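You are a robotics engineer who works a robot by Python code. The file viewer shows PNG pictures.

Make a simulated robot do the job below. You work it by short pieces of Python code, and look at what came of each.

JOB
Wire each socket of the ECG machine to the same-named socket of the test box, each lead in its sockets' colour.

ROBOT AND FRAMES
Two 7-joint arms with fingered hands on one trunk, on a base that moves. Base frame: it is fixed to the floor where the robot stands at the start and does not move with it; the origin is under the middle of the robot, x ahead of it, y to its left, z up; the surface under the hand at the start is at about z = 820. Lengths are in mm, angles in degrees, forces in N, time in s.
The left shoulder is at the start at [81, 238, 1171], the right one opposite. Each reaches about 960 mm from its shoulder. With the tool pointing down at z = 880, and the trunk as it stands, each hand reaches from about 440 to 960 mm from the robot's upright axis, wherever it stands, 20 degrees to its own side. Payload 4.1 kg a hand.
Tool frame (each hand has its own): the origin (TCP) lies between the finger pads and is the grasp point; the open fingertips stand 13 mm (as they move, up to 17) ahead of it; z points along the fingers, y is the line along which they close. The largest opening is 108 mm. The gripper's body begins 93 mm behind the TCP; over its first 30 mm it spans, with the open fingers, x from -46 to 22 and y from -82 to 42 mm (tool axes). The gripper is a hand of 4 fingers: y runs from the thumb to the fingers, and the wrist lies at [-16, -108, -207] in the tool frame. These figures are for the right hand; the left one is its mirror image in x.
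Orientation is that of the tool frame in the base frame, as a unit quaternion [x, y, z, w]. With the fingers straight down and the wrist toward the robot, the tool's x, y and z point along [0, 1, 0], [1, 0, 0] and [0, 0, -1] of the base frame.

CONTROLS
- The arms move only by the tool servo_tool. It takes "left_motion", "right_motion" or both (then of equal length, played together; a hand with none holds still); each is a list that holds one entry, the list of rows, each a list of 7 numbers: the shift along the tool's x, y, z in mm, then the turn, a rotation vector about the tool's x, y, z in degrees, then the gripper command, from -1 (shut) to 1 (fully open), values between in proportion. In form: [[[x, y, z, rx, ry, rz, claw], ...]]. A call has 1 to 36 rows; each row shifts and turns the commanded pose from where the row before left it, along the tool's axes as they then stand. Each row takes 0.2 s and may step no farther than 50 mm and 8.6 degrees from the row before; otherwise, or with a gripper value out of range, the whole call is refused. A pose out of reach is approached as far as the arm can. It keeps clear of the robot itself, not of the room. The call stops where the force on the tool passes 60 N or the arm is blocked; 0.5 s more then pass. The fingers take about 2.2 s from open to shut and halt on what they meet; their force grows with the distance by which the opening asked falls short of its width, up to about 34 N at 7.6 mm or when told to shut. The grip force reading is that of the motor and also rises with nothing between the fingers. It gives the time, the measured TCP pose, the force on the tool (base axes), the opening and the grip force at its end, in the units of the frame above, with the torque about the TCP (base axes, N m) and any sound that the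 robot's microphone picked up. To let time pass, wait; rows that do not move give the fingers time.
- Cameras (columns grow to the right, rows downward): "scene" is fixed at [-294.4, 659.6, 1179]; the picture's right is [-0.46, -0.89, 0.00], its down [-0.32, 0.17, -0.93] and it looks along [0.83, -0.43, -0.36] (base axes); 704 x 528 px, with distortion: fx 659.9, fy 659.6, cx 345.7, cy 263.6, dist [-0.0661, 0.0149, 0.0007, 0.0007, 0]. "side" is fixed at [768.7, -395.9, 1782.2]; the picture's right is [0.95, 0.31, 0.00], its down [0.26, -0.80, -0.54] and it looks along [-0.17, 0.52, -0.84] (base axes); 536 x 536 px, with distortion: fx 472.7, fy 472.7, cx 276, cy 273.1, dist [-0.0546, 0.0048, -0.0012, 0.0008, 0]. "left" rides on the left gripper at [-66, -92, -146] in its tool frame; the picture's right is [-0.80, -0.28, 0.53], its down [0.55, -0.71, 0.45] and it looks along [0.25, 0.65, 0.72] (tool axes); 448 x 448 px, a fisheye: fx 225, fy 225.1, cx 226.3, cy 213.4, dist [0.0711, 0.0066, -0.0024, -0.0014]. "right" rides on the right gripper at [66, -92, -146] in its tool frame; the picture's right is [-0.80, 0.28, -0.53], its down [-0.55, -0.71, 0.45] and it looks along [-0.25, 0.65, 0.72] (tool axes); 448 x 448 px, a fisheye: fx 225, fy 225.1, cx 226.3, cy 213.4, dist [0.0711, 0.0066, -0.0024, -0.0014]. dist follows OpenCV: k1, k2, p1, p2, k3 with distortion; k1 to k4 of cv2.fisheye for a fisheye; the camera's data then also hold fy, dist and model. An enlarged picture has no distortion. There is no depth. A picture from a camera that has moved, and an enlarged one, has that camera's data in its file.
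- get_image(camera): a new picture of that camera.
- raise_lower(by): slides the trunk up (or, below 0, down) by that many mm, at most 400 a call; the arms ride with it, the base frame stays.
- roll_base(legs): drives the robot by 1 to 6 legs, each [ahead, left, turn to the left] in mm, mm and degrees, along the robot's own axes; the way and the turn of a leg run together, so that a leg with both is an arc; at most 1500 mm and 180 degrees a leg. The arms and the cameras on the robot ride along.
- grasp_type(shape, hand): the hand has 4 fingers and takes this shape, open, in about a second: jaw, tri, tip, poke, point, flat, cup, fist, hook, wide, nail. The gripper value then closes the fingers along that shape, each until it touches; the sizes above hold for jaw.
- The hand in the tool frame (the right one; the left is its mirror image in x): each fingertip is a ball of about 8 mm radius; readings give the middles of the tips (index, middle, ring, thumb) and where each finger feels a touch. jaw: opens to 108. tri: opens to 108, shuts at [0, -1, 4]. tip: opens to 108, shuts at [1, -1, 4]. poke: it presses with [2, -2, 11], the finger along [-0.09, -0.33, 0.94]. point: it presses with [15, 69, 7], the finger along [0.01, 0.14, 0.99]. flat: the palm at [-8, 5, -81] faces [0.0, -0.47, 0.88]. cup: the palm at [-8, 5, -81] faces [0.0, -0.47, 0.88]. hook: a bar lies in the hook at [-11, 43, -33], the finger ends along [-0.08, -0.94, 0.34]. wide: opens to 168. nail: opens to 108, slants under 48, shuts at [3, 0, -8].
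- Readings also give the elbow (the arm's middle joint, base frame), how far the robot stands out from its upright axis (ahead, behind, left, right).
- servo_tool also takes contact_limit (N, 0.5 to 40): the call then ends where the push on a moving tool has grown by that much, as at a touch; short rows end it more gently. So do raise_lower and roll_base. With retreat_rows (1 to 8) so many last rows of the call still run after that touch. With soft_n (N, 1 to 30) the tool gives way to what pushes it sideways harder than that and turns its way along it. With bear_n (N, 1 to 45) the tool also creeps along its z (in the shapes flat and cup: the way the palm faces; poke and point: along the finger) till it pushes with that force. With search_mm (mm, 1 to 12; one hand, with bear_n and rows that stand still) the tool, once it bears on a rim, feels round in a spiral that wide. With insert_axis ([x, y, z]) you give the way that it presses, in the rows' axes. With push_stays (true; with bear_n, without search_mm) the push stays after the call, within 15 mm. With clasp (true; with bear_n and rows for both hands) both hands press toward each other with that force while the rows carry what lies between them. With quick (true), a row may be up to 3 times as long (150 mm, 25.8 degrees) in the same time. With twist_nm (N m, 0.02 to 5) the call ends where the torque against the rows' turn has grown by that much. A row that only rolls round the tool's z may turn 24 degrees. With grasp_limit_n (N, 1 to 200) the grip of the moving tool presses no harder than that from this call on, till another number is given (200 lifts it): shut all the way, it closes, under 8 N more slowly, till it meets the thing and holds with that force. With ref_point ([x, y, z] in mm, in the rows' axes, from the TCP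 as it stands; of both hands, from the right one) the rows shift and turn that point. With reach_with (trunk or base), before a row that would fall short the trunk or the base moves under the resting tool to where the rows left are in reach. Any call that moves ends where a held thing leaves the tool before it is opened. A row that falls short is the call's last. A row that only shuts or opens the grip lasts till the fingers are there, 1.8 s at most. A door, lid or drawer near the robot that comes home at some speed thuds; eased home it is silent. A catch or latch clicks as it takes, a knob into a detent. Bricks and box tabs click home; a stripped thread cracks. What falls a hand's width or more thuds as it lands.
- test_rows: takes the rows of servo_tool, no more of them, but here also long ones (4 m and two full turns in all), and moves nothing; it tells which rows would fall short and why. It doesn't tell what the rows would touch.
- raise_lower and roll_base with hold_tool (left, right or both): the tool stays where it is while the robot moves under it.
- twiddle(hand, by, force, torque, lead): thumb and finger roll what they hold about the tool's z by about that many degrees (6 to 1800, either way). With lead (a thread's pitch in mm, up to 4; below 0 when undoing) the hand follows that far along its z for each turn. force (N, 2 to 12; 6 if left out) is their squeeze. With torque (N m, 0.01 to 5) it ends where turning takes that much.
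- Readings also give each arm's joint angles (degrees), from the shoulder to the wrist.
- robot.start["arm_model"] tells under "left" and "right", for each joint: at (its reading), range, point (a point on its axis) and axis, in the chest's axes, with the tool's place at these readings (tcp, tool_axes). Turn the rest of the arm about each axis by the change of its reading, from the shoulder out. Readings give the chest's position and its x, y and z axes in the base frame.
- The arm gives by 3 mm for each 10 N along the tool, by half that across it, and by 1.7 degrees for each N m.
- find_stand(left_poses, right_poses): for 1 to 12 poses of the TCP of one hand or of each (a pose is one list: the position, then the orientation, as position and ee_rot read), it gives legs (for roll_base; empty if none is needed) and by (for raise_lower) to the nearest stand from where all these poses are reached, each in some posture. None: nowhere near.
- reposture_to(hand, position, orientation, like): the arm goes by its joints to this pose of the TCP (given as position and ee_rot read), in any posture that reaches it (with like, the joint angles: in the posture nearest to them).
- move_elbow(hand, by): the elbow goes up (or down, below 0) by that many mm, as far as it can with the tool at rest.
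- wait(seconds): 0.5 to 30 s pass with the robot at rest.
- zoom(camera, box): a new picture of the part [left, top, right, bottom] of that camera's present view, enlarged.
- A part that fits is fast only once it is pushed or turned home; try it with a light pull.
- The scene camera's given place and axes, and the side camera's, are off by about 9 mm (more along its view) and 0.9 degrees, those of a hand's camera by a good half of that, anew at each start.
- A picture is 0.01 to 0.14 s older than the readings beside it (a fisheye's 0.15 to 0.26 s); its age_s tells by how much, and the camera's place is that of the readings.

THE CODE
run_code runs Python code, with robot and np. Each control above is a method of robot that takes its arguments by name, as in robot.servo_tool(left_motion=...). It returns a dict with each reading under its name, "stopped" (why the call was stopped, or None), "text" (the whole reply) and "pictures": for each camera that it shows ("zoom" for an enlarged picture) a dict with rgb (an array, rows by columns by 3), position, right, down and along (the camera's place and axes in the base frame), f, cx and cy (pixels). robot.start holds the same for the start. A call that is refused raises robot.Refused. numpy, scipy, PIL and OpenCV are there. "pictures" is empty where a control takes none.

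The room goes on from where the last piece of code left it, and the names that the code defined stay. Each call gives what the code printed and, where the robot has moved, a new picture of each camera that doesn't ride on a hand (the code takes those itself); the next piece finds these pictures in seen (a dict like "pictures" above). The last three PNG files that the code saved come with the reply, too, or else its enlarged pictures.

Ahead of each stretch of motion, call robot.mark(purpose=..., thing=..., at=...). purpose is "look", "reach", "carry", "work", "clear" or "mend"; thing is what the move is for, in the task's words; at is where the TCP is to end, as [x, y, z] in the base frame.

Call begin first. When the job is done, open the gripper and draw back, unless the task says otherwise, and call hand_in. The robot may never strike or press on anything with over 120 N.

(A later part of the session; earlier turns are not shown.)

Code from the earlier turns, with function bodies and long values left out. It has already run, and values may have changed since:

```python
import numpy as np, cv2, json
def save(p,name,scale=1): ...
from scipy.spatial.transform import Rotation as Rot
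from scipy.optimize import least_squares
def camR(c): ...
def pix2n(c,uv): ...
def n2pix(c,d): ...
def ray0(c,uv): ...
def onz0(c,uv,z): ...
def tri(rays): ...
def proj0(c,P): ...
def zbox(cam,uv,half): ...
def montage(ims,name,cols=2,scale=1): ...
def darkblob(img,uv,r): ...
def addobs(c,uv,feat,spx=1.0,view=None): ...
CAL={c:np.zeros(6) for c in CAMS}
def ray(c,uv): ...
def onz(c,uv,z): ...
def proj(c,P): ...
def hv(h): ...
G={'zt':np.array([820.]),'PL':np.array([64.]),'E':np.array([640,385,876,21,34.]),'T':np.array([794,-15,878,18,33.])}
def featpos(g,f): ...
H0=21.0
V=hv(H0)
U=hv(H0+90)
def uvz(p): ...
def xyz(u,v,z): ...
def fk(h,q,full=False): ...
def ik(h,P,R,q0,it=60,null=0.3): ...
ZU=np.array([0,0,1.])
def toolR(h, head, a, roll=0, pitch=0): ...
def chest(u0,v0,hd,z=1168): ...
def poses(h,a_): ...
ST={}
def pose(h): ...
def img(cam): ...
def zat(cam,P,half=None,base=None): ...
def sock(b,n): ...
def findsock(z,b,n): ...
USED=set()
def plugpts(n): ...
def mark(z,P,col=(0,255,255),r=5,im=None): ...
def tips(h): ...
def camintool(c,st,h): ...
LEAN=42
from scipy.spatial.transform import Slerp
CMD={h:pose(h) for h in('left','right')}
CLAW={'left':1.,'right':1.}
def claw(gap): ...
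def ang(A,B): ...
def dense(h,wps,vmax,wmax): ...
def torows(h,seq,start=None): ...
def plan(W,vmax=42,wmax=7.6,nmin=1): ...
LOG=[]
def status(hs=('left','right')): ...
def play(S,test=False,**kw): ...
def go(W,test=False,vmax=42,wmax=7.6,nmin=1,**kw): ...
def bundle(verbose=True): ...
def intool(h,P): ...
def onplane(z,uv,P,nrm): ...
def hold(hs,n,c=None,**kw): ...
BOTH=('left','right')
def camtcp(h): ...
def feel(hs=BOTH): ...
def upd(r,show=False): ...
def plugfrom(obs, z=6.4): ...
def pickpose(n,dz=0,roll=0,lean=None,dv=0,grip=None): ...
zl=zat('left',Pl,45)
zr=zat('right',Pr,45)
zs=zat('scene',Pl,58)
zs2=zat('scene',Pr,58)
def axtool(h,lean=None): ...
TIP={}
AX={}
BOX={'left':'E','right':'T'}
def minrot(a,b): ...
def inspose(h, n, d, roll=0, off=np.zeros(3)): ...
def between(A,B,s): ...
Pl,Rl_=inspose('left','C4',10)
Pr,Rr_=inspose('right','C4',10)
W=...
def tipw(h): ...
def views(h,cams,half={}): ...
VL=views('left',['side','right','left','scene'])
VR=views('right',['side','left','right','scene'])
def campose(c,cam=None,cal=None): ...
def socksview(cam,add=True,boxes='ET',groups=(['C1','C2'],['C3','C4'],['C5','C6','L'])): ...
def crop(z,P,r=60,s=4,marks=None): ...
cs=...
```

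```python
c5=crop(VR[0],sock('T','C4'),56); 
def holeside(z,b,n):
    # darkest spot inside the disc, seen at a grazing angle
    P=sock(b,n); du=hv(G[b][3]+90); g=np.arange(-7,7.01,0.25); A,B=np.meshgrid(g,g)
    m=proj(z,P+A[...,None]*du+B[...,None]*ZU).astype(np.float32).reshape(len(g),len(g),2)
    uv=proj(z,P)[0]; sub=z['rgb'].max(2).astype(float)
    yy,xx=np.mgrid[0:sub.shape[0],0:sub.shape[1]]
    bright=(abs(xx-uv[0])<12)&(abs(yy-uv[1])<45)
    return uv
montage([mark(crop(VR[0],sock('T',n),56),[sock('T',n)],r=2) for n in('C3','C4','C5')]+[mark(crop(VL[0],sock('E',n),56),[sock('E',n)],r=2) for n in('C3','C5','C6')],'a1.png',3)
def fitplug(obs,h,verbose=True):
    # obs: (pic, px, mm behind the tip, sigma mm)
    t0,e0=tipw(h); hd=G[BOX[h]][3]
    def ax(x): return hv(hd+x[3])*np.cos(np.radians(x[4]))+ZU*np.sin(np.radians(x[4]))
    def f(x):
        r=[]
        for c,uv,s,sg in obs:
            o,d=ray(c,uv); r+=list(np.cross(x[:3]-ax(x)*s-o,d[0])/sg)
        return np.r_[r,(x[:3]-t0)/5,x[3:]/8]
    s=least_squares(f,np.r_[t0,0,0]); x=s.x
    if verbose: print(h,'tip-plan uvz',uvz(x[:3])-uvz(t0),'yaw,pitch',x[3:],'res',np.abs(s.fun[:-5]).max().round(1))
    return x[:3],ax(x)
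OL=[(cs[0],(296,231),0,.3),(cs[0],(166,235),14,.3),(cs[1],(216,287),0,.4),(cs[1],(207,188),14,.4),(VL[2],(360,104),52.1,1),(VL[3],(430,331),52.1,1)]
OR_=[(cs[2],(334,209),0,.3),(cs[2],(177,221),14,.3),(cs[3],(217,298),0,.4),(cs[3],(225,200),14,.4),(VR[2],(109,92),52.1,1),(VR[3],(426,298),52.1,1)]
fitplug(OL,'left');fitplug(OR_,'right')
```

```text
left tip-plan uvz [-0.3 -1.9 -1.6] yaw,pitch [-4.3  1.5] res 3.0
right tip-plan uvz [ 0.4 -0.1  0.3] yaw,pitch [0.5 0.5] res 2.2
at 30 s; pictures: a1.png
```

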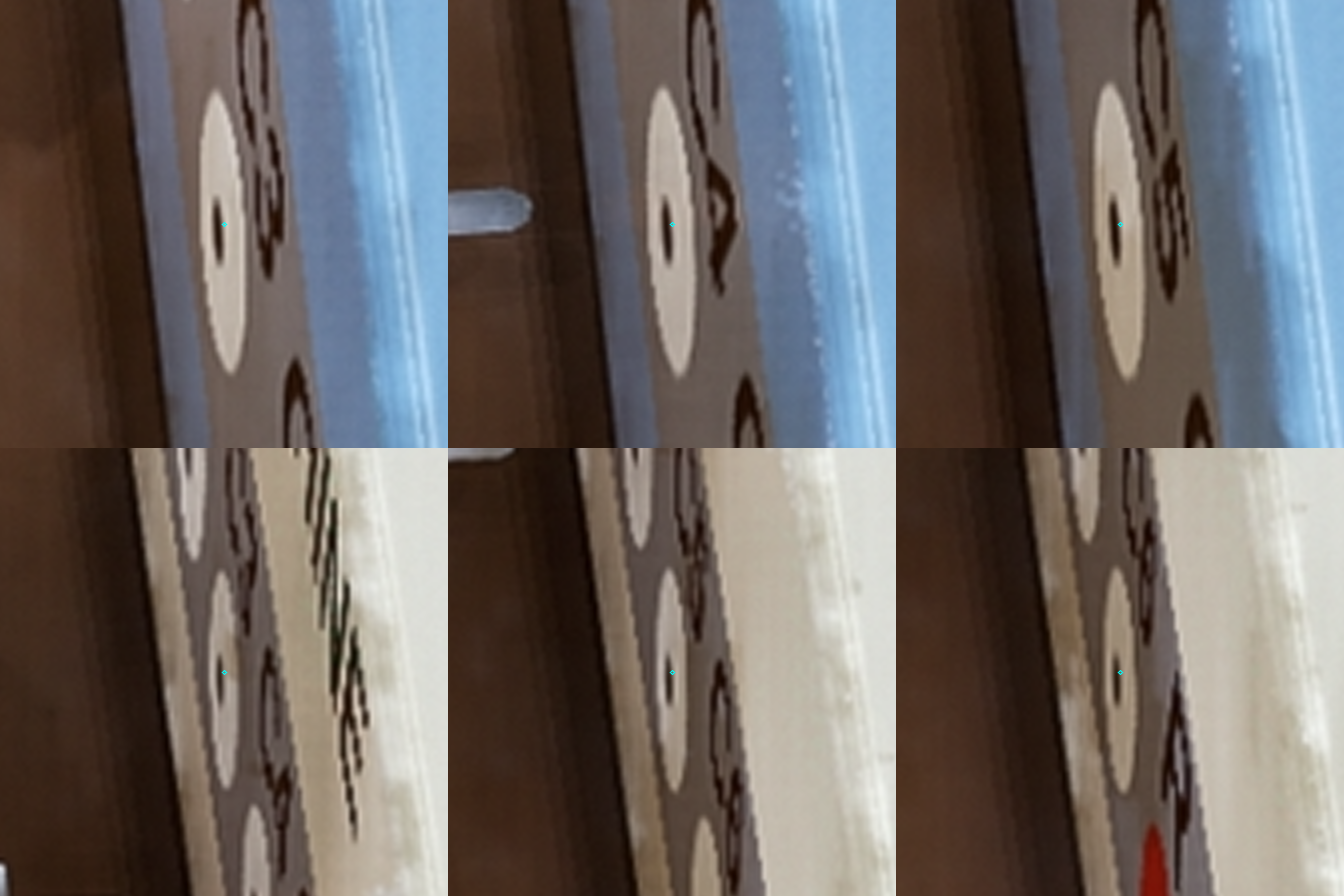

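```python
for z,b,n,uv in((VR[0],'T','C3',(219,232)),(VR[0],'T','C4',(220,232)),(VR[0],'T','C5',(220,233)),(VL[0],'E','C3',(221,232)),(VL[0],'E','C5',(222,232)),(VL[0],'E','C6',(222,233))):
    addobs(crop(z,sock(b,n),56),uv,('S',b,n),1.2)
bundle(); zt=G['zt'][0]
def settip(h,obs):
    t,a=fitplug(obs,h); p,R=CMD[h]; TIP[h]=R.T@(t-p); AX[h]=R.T@a
    print('  tip to hole uvz',uvz(t)-uvz(sock(BOX[h],CUR[h])))
CUR={'left':'C4','right':'C4'}
settip('left',OL);settip('right',OR_)
robot.mark(purpose='work',thing='white lead into C4',at=inspose('right','C4',-14)[0].round().tolist())
r=go({h:[(*inspose(h,'C4',3),None,6)] for h in BOTH}); status()
F0={h:np.array(ST[h+'_ft_force']) for h in BOTH}
r=go({'right':[(*inspose('right','C4',-6),None,2.5)]},contact_limit=2.5); status(['right']); feel(['right'])
def tipm(h):
    p,R=pose(h); print(h,'tip to hole (measured) uvz',uvz(camtcp(h)+R@TIP[h])-uvz(sock(BOX[h],CUR[h])))
tipm('right')
def pinviews(h,r=56):
    P=sock(BOX[h],CUR[h])-V*12; o='left' if h=='right' else 'right'
    return [crop(zat('side',P),P,r),crop(zat(o,P),P,r)]
montage(pinviews('right')+pinviews('left'),'a1.png',2)
```

```text
rms 0.9 [('left0', ('P', 'Bl', 'e'), 3.9), ('scene0', ('P', 'Cl', 'e'), 3.1), ('scene0', ('P', 'Gr', 'e'), 2.5), ('right0', ('S', 'E', 'N'), 2.2)]
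zt [819.7] +- [0.4]
E [641.15, 390.96, 870.11, 20.86, 34.0] +- [0.44, 0.37, 0.37, 0.06, 0.04]
T [804.45, -18.31, 870.05, 19.21, 34.07] +- [0.53, 0.42, 0.38, 0.07, 0.04]
scene [-0.49, -0.28, -8.07, 0.15, 0.32, -0.1] +- [0.94, 0.67, 1.02, 0.03, 0.05, 0.03]
side [1.53, -5.0, 1.96, 0.05, -0.15, -0.19] +- [1.27, 0.84, 1.05, 0.04, 0.07, 0.05]
left [0.49, 0.05, 7.11, 0.27, 0.14, 0.52] +- [0.67, 0.64, 0.63, 0.08, 0.09, 0.08]
right [3.45, 6.0, -1.31, 0.35, -0.23, 0.82] +- [0.6, 0.8, 0.6, 0.1, 0.08, 0.07]
left tip-plan uvz [ 0.6 -1.3 -2. ] yaw,pitch [-2.9  1.2] res 2.9
  tip to hole uvz [  1.4 -12.3  -1.5]
right tip-plan uvz [0.6 0.3 0.2] yaw,pitch [1.  0.7] res 2.1
  tip to hole uvz [  2.2 -10.9   0.7]
left uvz [182.5 702.2  59.5] err [-0.7 -3.2 -0. ] rot [-0.3  0.   0.2] F [ 0.1 -0.4 -0.4] gap 0.0 grip 3.0 q [ 49  58 -84  78 -14  10  30] elbow [425. 305. 381.]
right uvz [-319.  706.   57.] err [ 1.3 -2.8 -0. ] rot [-0.3 -0.4  0.3] F [-0.2  0.   0. ] gap 5.5 grip 3.3 q [ 53  56 -89  83   9   2   8] elbow [-581.  318.  385.]
STOPPED: stopped in row 5 (right hand): the force on the tool changed by as much as was asked; the commanded pose now lies on the row's line, as far along as the tool got
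right uvz [-320.3  714.8   57.6] err [0. 0. 0.] rot [0. 0. 0.] F [-0.8 -1.   0.1] gap 5.6 grip 3.6 q [ 54  55 -90  82  10   3   8] elbow [-579.  323.  388.]
{'right_fingertips': [[0.8, 10.2, 5.2], [-9.1, -4.4, -57.4], [-26.6, -7.2, -65.8], [-0.3, -12.8, 2.8]], 'right_touch': [[1.1, 5.6, 5.8], None, None, [2.6, -7.0, 5.0]]} 33.0
right tip to hole (measured) uvz [-0.7  2.6 -0.9]
at 33 s; pictures: scene, side, a1.png
```

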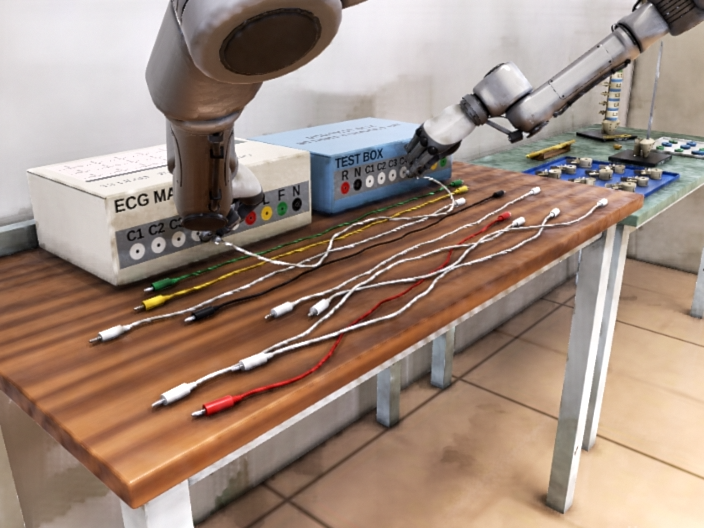

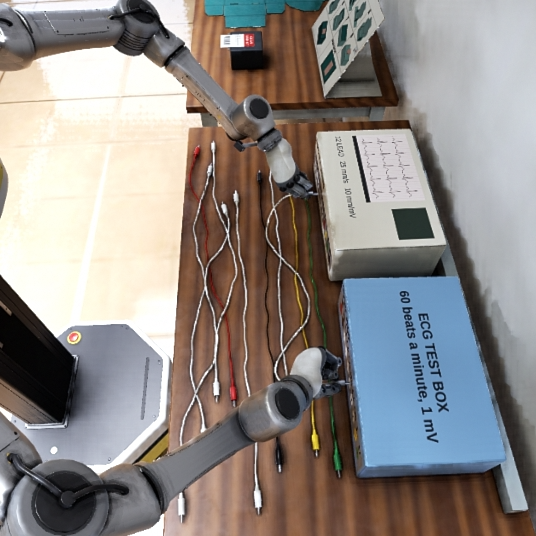

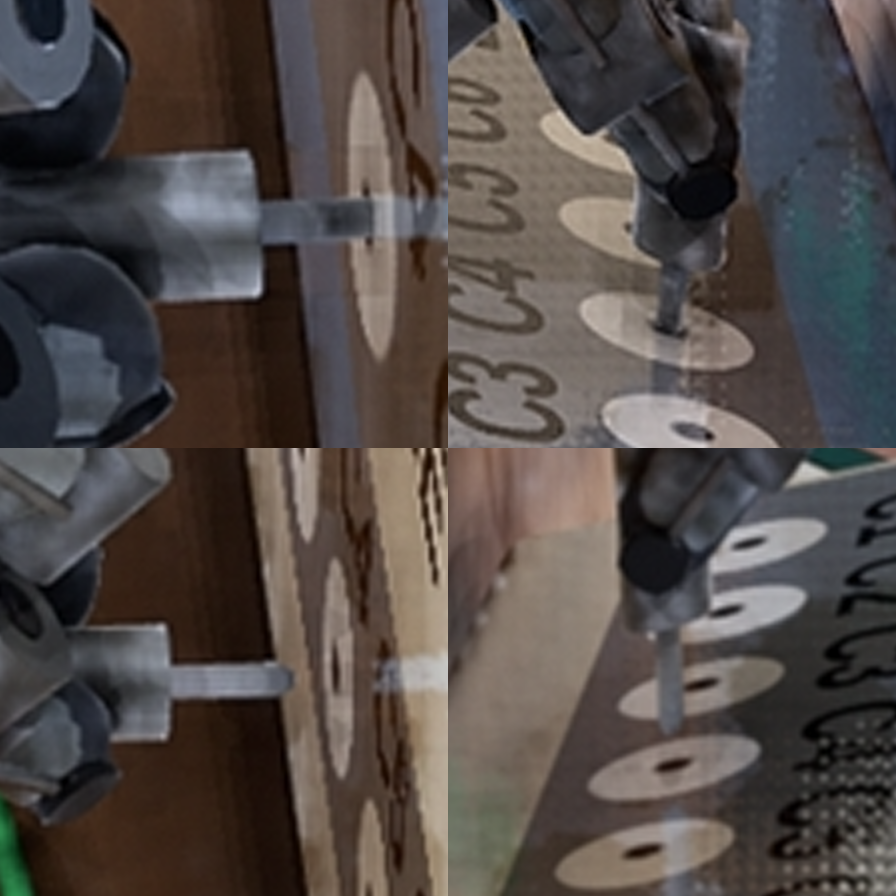

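```python
def push(h,d,step=3,**kw):
    n=hv(G[BOX[h]][3]); return go({h:[(CMD[h][0]+n*d,CMD[h][1],None,step)]},**kw)
r=hold(['right'],2,grasp_limit_n=14); status(['right']); feel(['right'])
r=push('right',13,3,contact_limit=14); status(['right']); feel(['right']); tipm('right')
print([l for l in r['text'].split('\n') if 'sound' in l or 'click' in l or 'hear' in l])
montage(pinviews('right'),'a1.png',2)
```

```text
right uvz [-320.7  715.    57.7] err [-0.4  0.2  0.1] rot [0. 0. 0.] F [-0.1 -1.5  0.1] gap 4.1 grip 6.2 q [ 54  55 -90  81  10   3   8] elbow [-579.  323.  388.]
{'right_fingertips': [[0.8, 10.2, 5.2], [-9.4, -2.9, -62.2], [-26.6, -4.7, -69.4], [0.1, -11.8, 2.9]], 'right_touch': [[2.1, 5.1, 5.6], None, None, [1.1, -5.8, 5.7]]} 33.7
right uvz [-320.1  724.    58.7] err [ 0.6 -3.8  1.1] rot [0.1 0.1 0. ] F [ 0.2 -8.7  3.9] gap 3.7 grip 14.0 q [ 55  54 -92  79  11   4   9] elbow [-571.  334.  390.]
{'right_fingertips': [[3.5, 10.1, 5.9], [-8.3, -1.9, -62.7], [-26.1, -4.8, -71.3], [0.7, -10.2, 2.1]], 'right_touch': [[5.2, 5.4, 6.7], None, None, [2.4, -5.2, 4.2]]} 35.5
right tip to hole (measured) uvz [-0.2 11.7 -0.2]
[]
at 36 s; pictures: scene, side, a1.png
```

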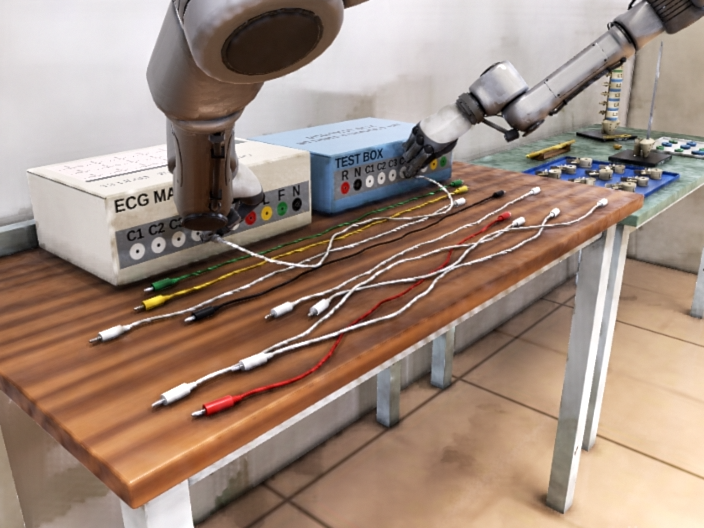

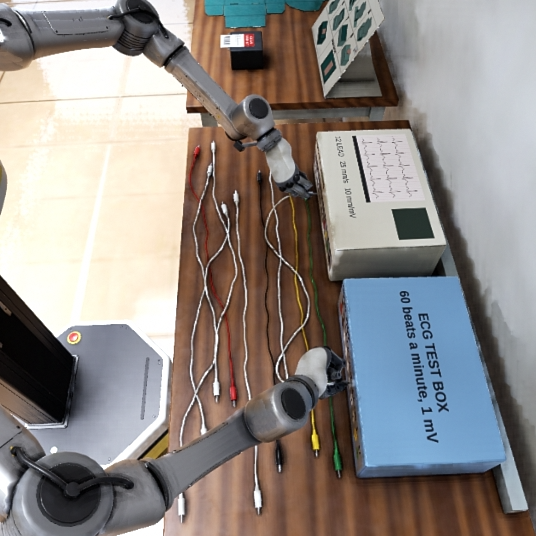

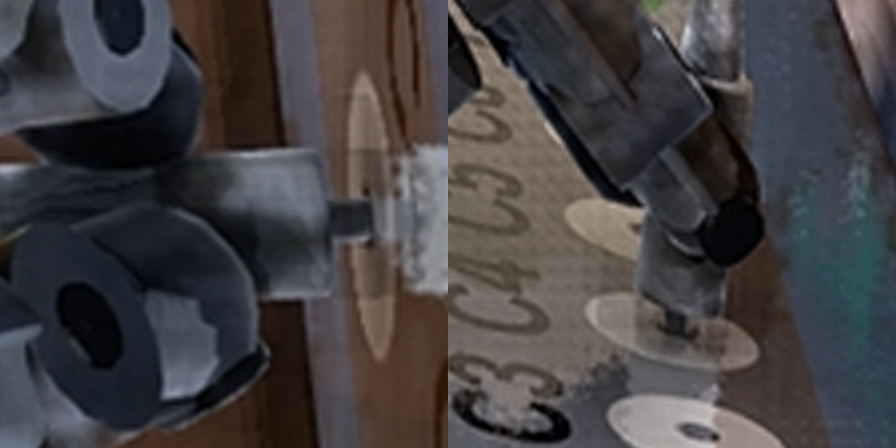

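```python
n=hv(G['T'][3])
r=go({'right':[(CMD['right'][0]+n*7+ZU*1.0,CMD['right'][1],None,2)]},contact_limit=9); status(['right']); feel(['right']); tipm('right')
print([k for k in r if k not in('pictures','text')][-12:])
montage(pinviews('right'),'a1.png',2)
```

```text
right uvz [-319.8  731.6   61.2] err [ 1.1 -3.2  2.6] rot [0.1 0.1 0. ] F [ 0.6 -8.5  6.1] gap 3.8 grip 5.0 q [ 56  53 -92  78  12   5   9] elbow [-566.  340.  392.]
{'right_fingertips': [[3.6, 6.7, 5.0], [-8.3, -1.9, -62.7], [-26.1, -4.8, -71.3], [0.7, -8.1, 2.5]], 'right_touch': [[6.3, 2.5, 7.5], None, None, [5.0, -4.8, 5.0]]} 37.0
right tip to hole (measured) uvz [-0.3 19.2  2.9]
['right_shape', 'right_fingertips', 'right_touch', 'right_joint angles', 'right_elbow', "right joints allow a turn about the tool's z of", 'trunk travel left (down, up)', 'robot x, y, heading', 'stands out', 'chest position', 'chest axes', 'heard']
at 37 s; pictures: scene, side, a1.png
```

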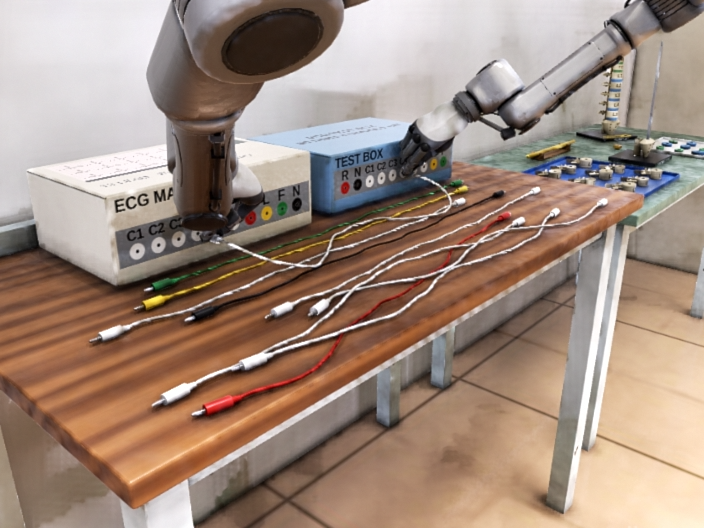

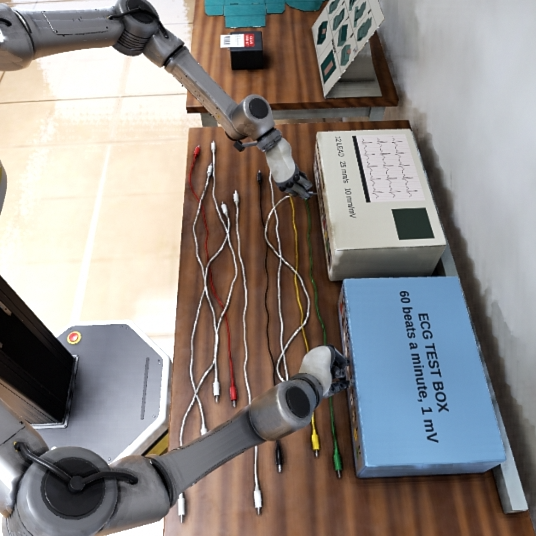

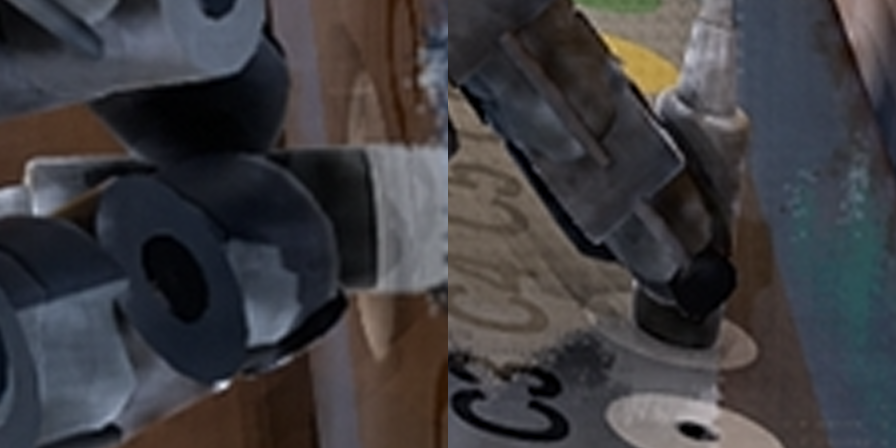

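```python
print(r['heard'])
r=go({'right':[(CMD['right'][0]-n*9-ZU*2.0,CMD['right'][1],None,3)]},grasp_limit_n=6); status(['right']); feel(['right']); tipm('right'); print(r.get('heard'))
pv=pinviews('right')
r=go({'left':[(*inspose('left','C4',-6),None,3)]}); status(['left']); feel(['left']); tipm('left')
montage(pv+pinviews('left'),'a1.png',2)
```

```text
snap
right uvz [-318.9  729.6   60.5] err [1.7 3.8 3.9] rot [-0.5 -0.1  0.1] F [0.6 4.8 7.9] gap 3.5 grip 5.6 q [ 55  54 -91  79  11   4   9] elbow [-570.  334.  388.]
{'right_fingertips': [[2.0, 7.1, 4.5], [-9.5, -4.4, -59.5], [-26.6, -6.2, -68.6], [0.4, -8.7, 1.8]], 'right_touch': [[3.1, 3.2, 6.9], None, None, [4.7, -5.8, 6.3]]} 38.3
right tip to hole (measured) uvz [-0.9 15.7  1.8]
None
left uvz [182.3 711.4  58.8] err [-0.9 -3.  -0.7] rot [-0.1  0.   0.1] F [ 0.2 -1.9 -0.1] gap 0.0 grip 3.1 q [ 50  57 -84  76 -14  11  30] elbow [424. 313. 381.]
{'left_fingertips': [[-1.9, 8.3, 5.3], [9.1, -3.7, -57.0], [26.2, -7.2, -66.3], [0.0, -13.0, 5.3]], 'left_touch': [[-3.3, 3.7, 6.6], None, None, [-2.1, -7.3, 5.9]]} 39.6
left tip to hole (measured) uvz [ 1.3  4.  -1. ]
at 40 s; pictures: scene, side, a1.png
```

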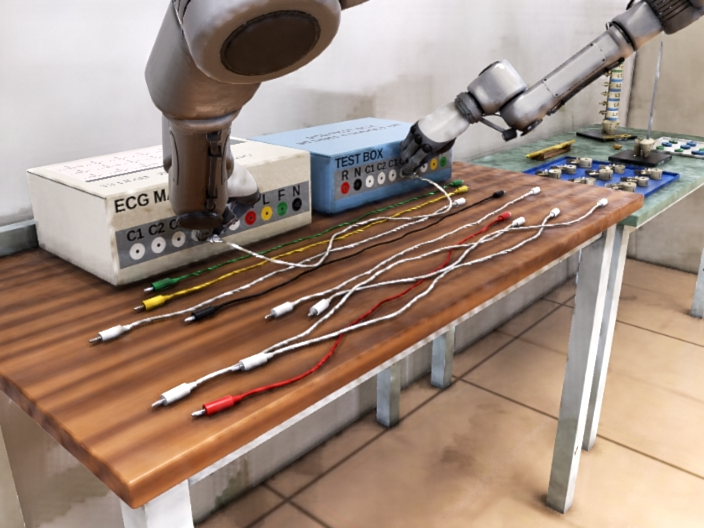

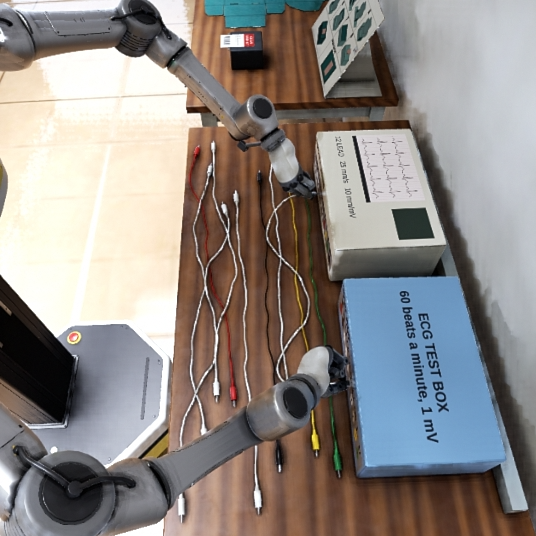

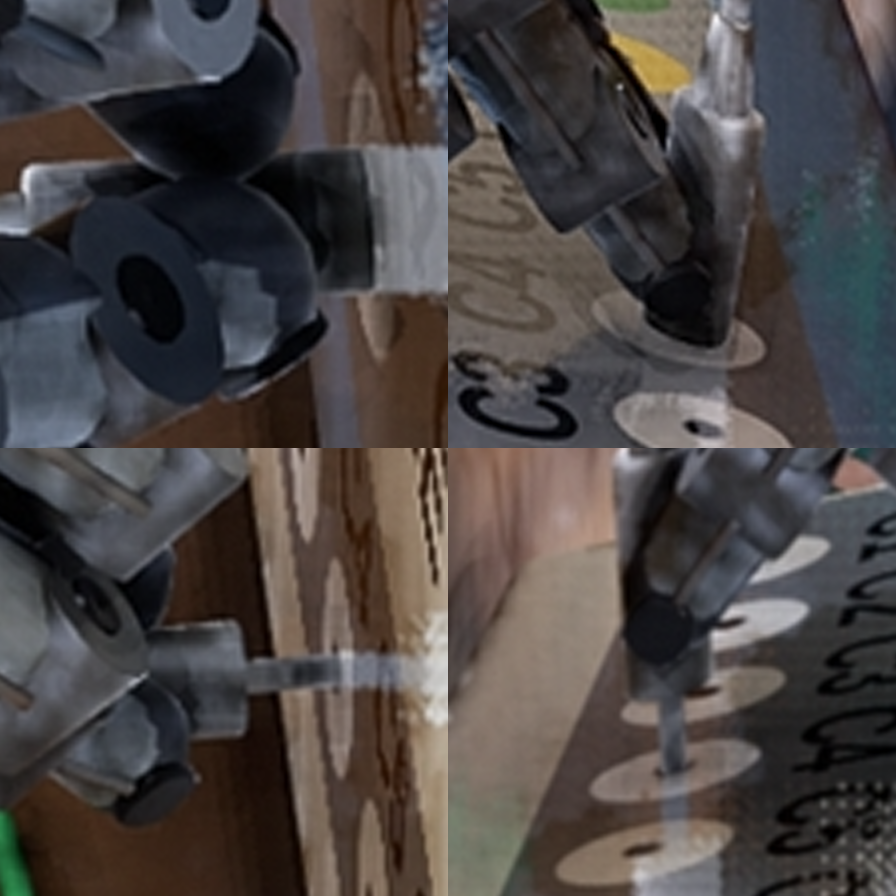

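```python
CMD['right']=(CMD['right'][0]+n*3+ZU*1.5,CMD['right'][1]) if False else CMD['right']
r=play({'right':[(CMD['right'][0]+n*2+ZU*2,CMD['right'][1],claw(16))]*2}); status(['right']); feel(['right'])
robot.mark(purpose='work',thing='white lead into C4',at=inspose('left','C4',-14)[0].round().tolist())
r=hold(['left'],2,grasp_limit_n=12)
r=push('left',15,3,contact_limit=16); status(['left']); feel(['left']); tipm('left'); print(r.get('heard'))
montage(pinviews('right')+pinviews('left'),'a1.png',2)
```

```text
right uvz [-321.8  727.3   57.8] err [-1.1 -0.5 -0.8] rot [-0.1 -0.1 -0. ] F [0.4 0.6 1.1] gap 12.6 grip 0.0 q [ 55  54 -92  78  11   5   9] elbow [-570.  334.  388.]
{'right_fingertips': [[0.4, 12.0, 4.4], [-9.5, -4.4, -59.5], [-26.6, -6.2, -68.6], [-0.3, -13.4, 2.1]], 'right_touch': [[2.6, 5.1, 6.6], None, None, None]} 40.5
left uvz [183.2 726.7  58.4] err [ 0.1 -2.6 -1.1] rot [-0.1  0.   0.1] F [ 1.1 -1.2  1.9] gap 0.0 grip 11.9 q [ 51  55 -85  72 -13  13  30] elbow [414. 322. 378.]
{'left_fingertips': [[-2.9, 2.3, 4.5], [9.0, -2.7, -62.7], [27.1, -4.1, -71.0], [-0.6, -6.6, 4.5]]} 43.5
left tip to hole (measured) uvz [ 0.3 19.7 -0.6]
None
at 44 s; pictures: scene, side, a1.png
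```

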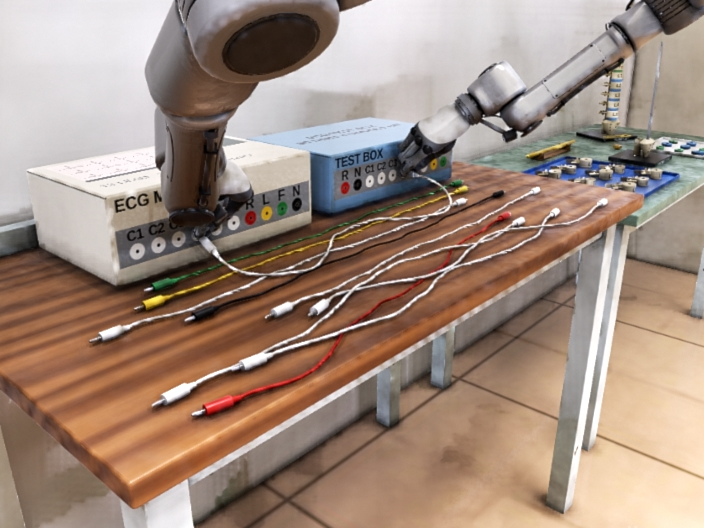

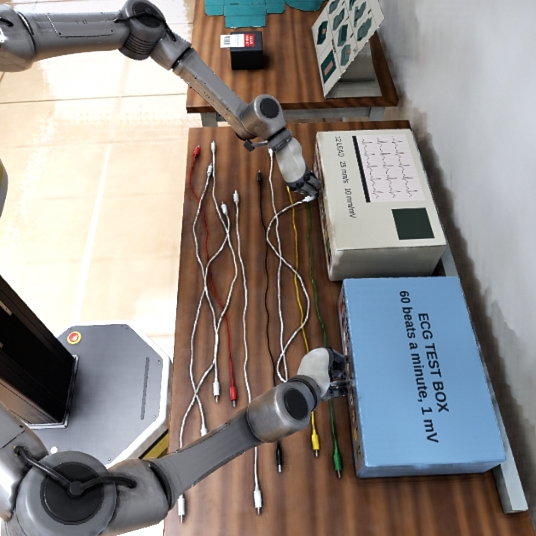

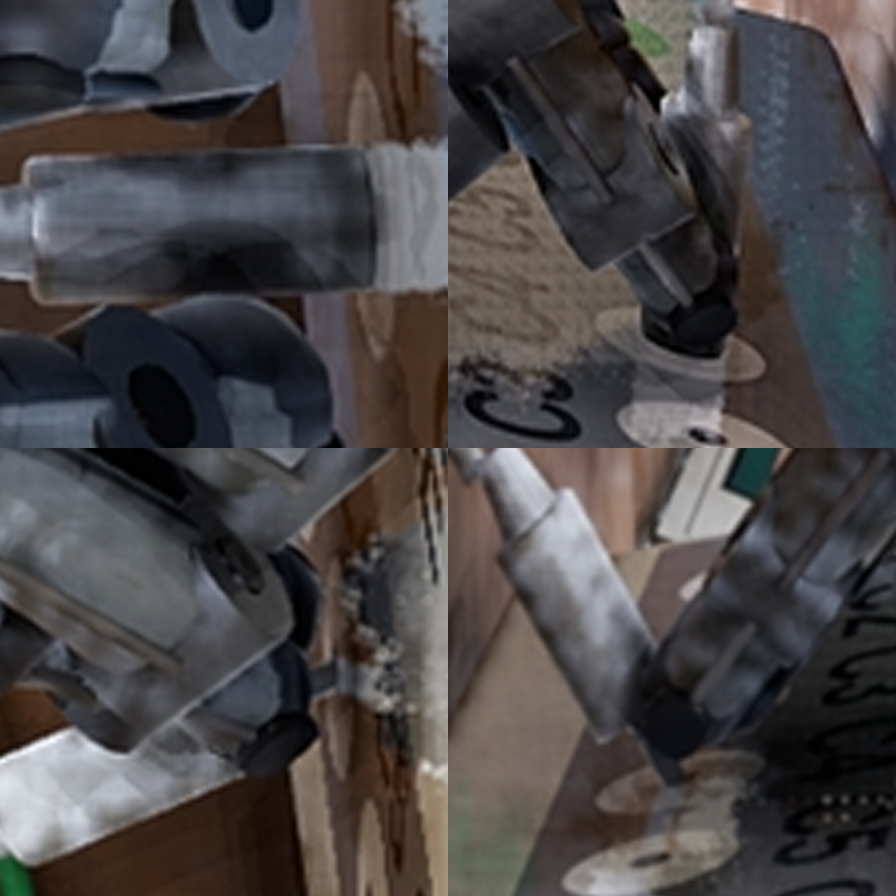

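```python
P=sock('E','C4')-V*22-ZU*14
pv=[crop(zat('side',P),P,75,3),crop(zat('right',P),P,75,3),crop(zat('scene',P),P,150,1.5) if False else crop(zat('scene',P),P,112,2),zat('left',P,60)]
montage([mark(z,[sock('E','C4')]) for z in pv],'a1.png',2)
print(LOG[-1])
```

```text
time: 43.5
left_position: [612.8, 431.5, 878.1]
left_ee_rot: [0.917, 0.194, 0.342, -0.073]
left_ft_force: [-1.5, 0.6, 1.9]
left_torque: [-0.03, 0.03, 0.01]
left_finger_gap: 0.0
left_grasp_force: 11.9
left_shape: tip
left_fingertips: [[-2.9, 2.3, 4.5], [9.0, -2.7, -62.7], [27.1, -4.1, -71.0], [-0.6, -6.6, 4.5]]
left_joint angles: [51.2, 55.1, -85.1, 71.7, -13.2, 13.1, 30.1]
left_elbow: [152.4, 501.9, 1197.9]
right_position: [794.2, -39.0, 876.3]
right_ee_rot: [-0.15, 0.923, 0.054, 0.351]
right_ft_force: [0.4, 0.1, -0.4]
right_torque: [0.01, -0.01, -0.02]
right_finger_gap: 15.9
right_grasp_force: 0.1
right_shape: tip
right_fingertips: [[0.0, 16.1, 4.4], [-9.3, -3.6, -51.5], [-26.5, -7.5, -60.5], [0.0, -17.1, 2.9]]
right_joint angles: [55.1, 53.5, -91.5, 78.2, 11.0, 4.8, 8.8]
right_elbow: [516.6, -409.8, 1205.9]
left joints allow a turn about the tool's z of: [240.0, -100.0]
trunk travel left (down, up): [-826.0, 114.0]
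robot x, y, heading: [12.5, -83.5, 20.6]
stands out: [764.0, 289.0, 571.0, 564.0]
chest position: [16.4, -83.0, 1318.7]
chest axes: [[0.9348, 0.3552, -0.0041], [-0.3552, 0.9348, 0.0], [0.0038, 0.0014, 1.0]]
at 44 s; pictures: a1.png
```

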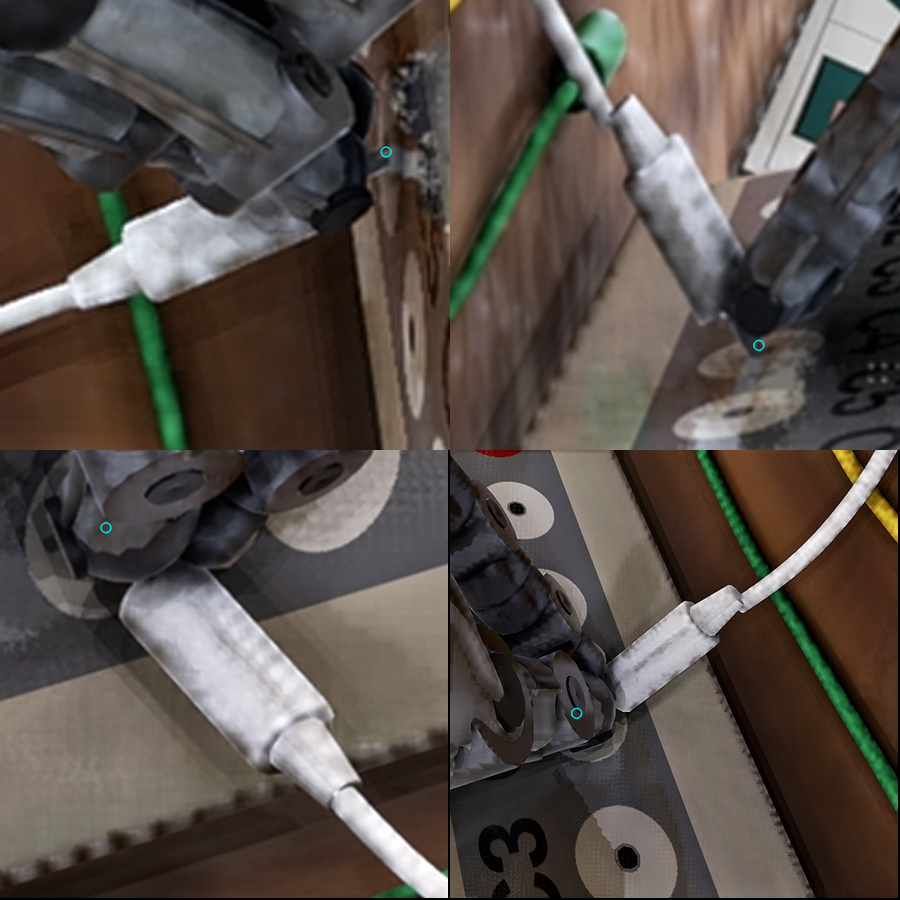

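```python
e,res=tri([ray(pv[0],(72,292)),ray(pv[1],(172,108)),ray(pv[2],(344,343)),ray(pv[3],(290,148))]);print(uvz(e),np.round(res,1))
b,res=tri([ray(pv[0],(137,262)),ray(pv[1],(205,157)),ray(pv[2],(296,292)),ray(pv[3],(250,170))]);print(uvz(b),np.round(res,1))
f_,res=tri([ray(pv[1],(277,295)),ray(pv[2],(160,147)),ray(pv[3],(167,238))]);print(uvz(f_),np.round(res,1))
S=sock('E','C4'); print(uvz(S)); a=(S-e)/np.linalg.norm(S-e); print(np.linalg.norm(S-e),np.array([U,V,ZU])@a*100,np.degrees(np.arcsin(a[2])))
print('tips',uvz(tips('left')))
```

```text
[185.1 695.9  26.5] [1.3 2.3 0.7 0.8]
[185.  704.6  31.7] [0.7 2.2 1.4 0.4]
[186.2 729.   44. ] [1.3 0.4 0.9]
[186.2 738.8  50.4]
49.15228667288429 [ 2.3 87.3 48.7] 29.150296360642947
tips [[181.  727.6  53.1]
 [184.1 692.4 111.7]
 [185.9 700.5 129.8]
 [190.  728.9  54.6]]
at 44 s; pictures: none, as the robot has not moved
```

```python
PC={'left':np.array([-0.9,-1.5,5.2]),'right':np.array([0.3,-1.2,4.0])}
err=camtcp('left')-CMD['left'][0]; print(uvz(err+[0,0,zt]))
err=xyz(0.3,-2.2,-0.6)-[0,0,zt]
Rl_=toolR('left',G['E'][3],42)
up=np.cross(np.cross(a,ZU),a); up/=np.linalg.norm(up)
C=S-a*28.5-up*0.3; C=C+U*(185.5-uvz(C)[0])
Pl=C-Rl_@PC['left']-err
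robot.mark(purpose='mend',thing='white lead',at=Pl.round().tolist())
p0=CMD['left'][0]
CLAW['left']=claw(20)
r=play({'left':[(p0-V*1+ZU*1,CMD['left'][1],claw(20))]*3})
r=go({'left':[(Pl,Rl_,None,6)]}); status(['left']); feel(['left'])
print('pinch centre - target',uvz(tips('left')[[0,3]].mean(0))-uvz(C))
P=sock('E','C4')-V*22-ZU*14
pv=[crop(zat('side',P),P,75,3),crop(zat('right',P),P,75,3),crop(zat('scene',P),P,112,2),zat('left',P,60)]
montage([mark(z,[C]) for z in pv],'a1.png',2)
```

```text
[ 0.2 -1.3 -0.7]
left uvz [185.5 711.9  40.4] err [ 1.8 -1.6 -0.9] rot [-0.4  0.2  0.1] F [-0.6  0.6 -0.2] gap 19.6 grip 0.0 q [ 47  55 -81  72 -14  15  25] elbow [414. 306. 361.]
{'left_fingertips': [[-0.6, 18.4, 3.7], [8.9, -4.1, -51.0], [26.8, -8.3, -60.1], [0.4, -18.8, 3.7]]} 46.3
pinch centre - target [0.2 0.2 1.3]
at 46 s; pictures: scene, side, a1.png
```

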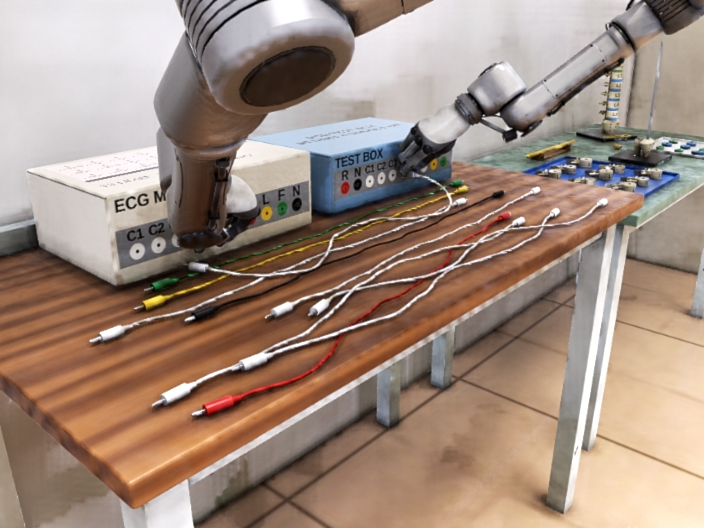

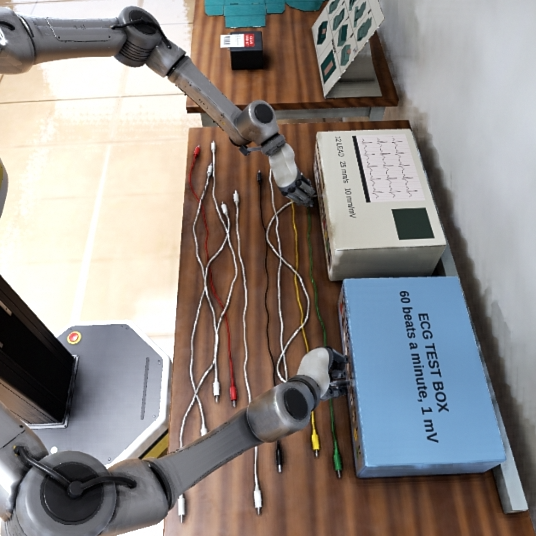

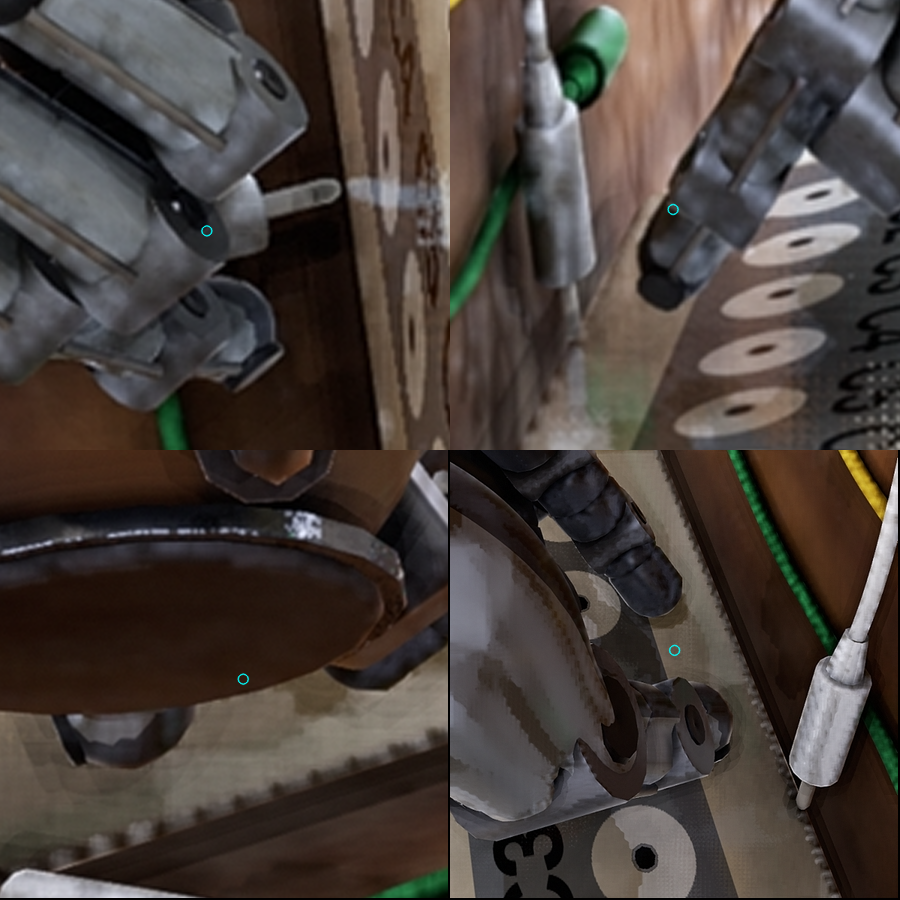

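```python
P=xyz(195,710,8)
pv=[crop(zat('side',P),P,75,3),crop(zat('right',P),P,75,3),crop(zat('scene',P),P,150,1.5) if False else crop(zat('scene',P),P,112,2),zat('left',P,45)]
montage(pv,'a1.png',2)
```

```text
at 46 s; pictures: a1.png
```

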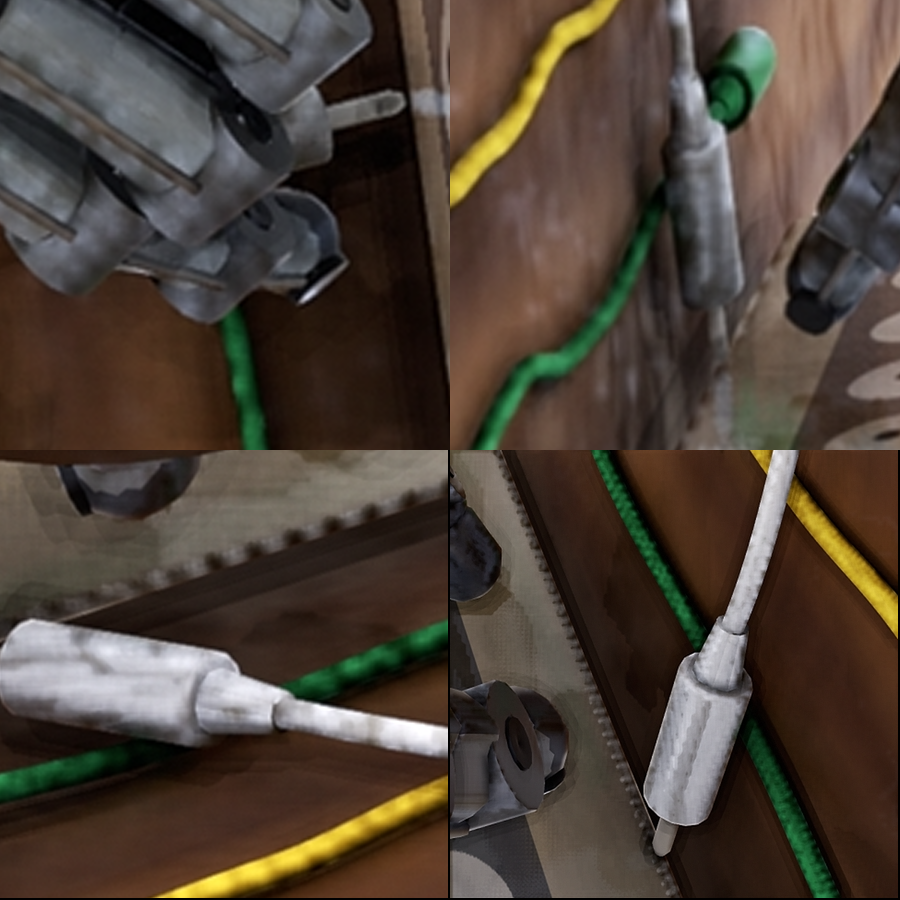

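```python
def fitfree(obs,t0,hd):
    def ax(x): return hv(x[3])*np.cos(np.radians(x[4]))+ZU*np.sin(np.radians(x[4]))
    def f(x):
        r=[]
        for c,uv,s,sg in obs:
            o,d=ray(c,uv); r+=list(np.cross(x[:3]-ax(x)*s-o,d[0])/sg)
        return np.array(r)
    s=least_squares(f,np.r_[t0,hd,0]); x=s.x
    print('tip',uvz(x[:3]),'heading',round(x[3]-H0,1),'pitch',round(x[4],1),'res',np.linalg.norm(s.fun.reshape(-1,3),axis=1).round(1)); return x[:3],ax(x),x[3],x[4]
t,a,hd,pt=fitfree([(pv[0],(404,101),0,.4),(pv[0],(325,119),14,.5),(pv[1],(250,150),42.5,.7),(pv[1],(262,296),14,.7),(pv[1],(236,72),52.1,.7),(pv[2],(283,262),52.1,.5),(pv[2],(214,251),42.5,.7),(pv[3],(211,403),0,.7),(pv[3],(284,175),52.1,.7)],xyz(200,735,8),30)
print('pinch point',uvz(t-a*30))
print('green',uvz(onz(pv[3],[(200,100),(245,185),(305,285),(345,370)],zt+2.3)),uvz(onz(pv[2],[(50,328),(350,218)],zt+2.3)))
```

```text
tip [217.6 739.1   8.1] heading 17.1 pitch -2.8 res [1.1 1.7 4.7 2.5 1.4 1.1 0.5 2.5 4.6]
pinch point [208.8 710.5   9.6]
green [[173.9 706.5   2.3]
 [193.5 705.7   2.3]
 [214.2 703.2   2.3]
 [228.1 703.9   2.3]] [[221.2 710.1   2.3]
 [174.8 712.    2.3]]
at 46 s; pictures: none, as the robot has not moved
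```

```python
Rl_=toolR('left',hd,40); C=t-a*27; C[2]=zt+9.3
err=xyz(0.6,-1.6,-0.3)-[0,0,zt]
Pl=C-Rl_@PC['left']-err
robot.mark(purpose='mend',thing='white lead',at=Pl.round().tolist())
r=go({'left':[(Pl+ZU*18,Rl_,None,15),(Pl,Rl_,None,7)]}); status(['left']); feel(['left'])
print('pinch centre - target',uvz(tips('left')[[0,3]].mean(0))-uvz(C))
r=hold(['left'],5,-1,grasp_limit_n=5); status(['left']); feel(['left'])
pg=camtcp('left'); Rg=pose('left')[1]
TIP['left']=Rg.T@(t-pg); AX['left']=Rg.T@a; print(TIP['left'],AX['left']*100)
pv=[crop(zat('right',P),P,75,3),zat('left',P,45)]
montage(pv,'a1.png',2)
```

```text
left uvz [206.7 709.8  14.2] err [-0.1 -3.   0. ] rot [-0.1  0.2 -0. ] F [ 0.5  0.1 -0.5] gap 19.6 grip 0.1 q [ 43  54 -80  75 -12  -2  32] elbow [415. 295. 342.]
{'left_fingertips': [[-0.6, 18.4, 3.7], [8.9, -4.1, -51.0], [26.8, -8.3, -60.1], [0.4, -18.8, 3.7]]} 47.9
pinch centre - target [-2.  -1.4  2. ]
left uvz [206.8 709.7  14.7] err [-0.  -3.2  0.5] rot [-0.2  0.3  0. ] F [1.3 0.4 1.5] gap 5.0 grip 5.3 q [ 43  54 -80  75 -12  -2  32] elbow [415. 295. 342.]
{'left_fingertips': [[-1.3, 12.1, 5.2], [9.2, -2.4, -60.9], [27.3, -6.2, -69.8], [0.4, -11.5, 4.2]], 'left_touch': [[-1.3, 7.5, 5.1], None, None, [-1.4, -4.7, 5.2]]} 50.0
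[18.6 -1.5 23.6] [73.   0.1 68.3]
at 50 s; pictures: scene, side, a1.png
```

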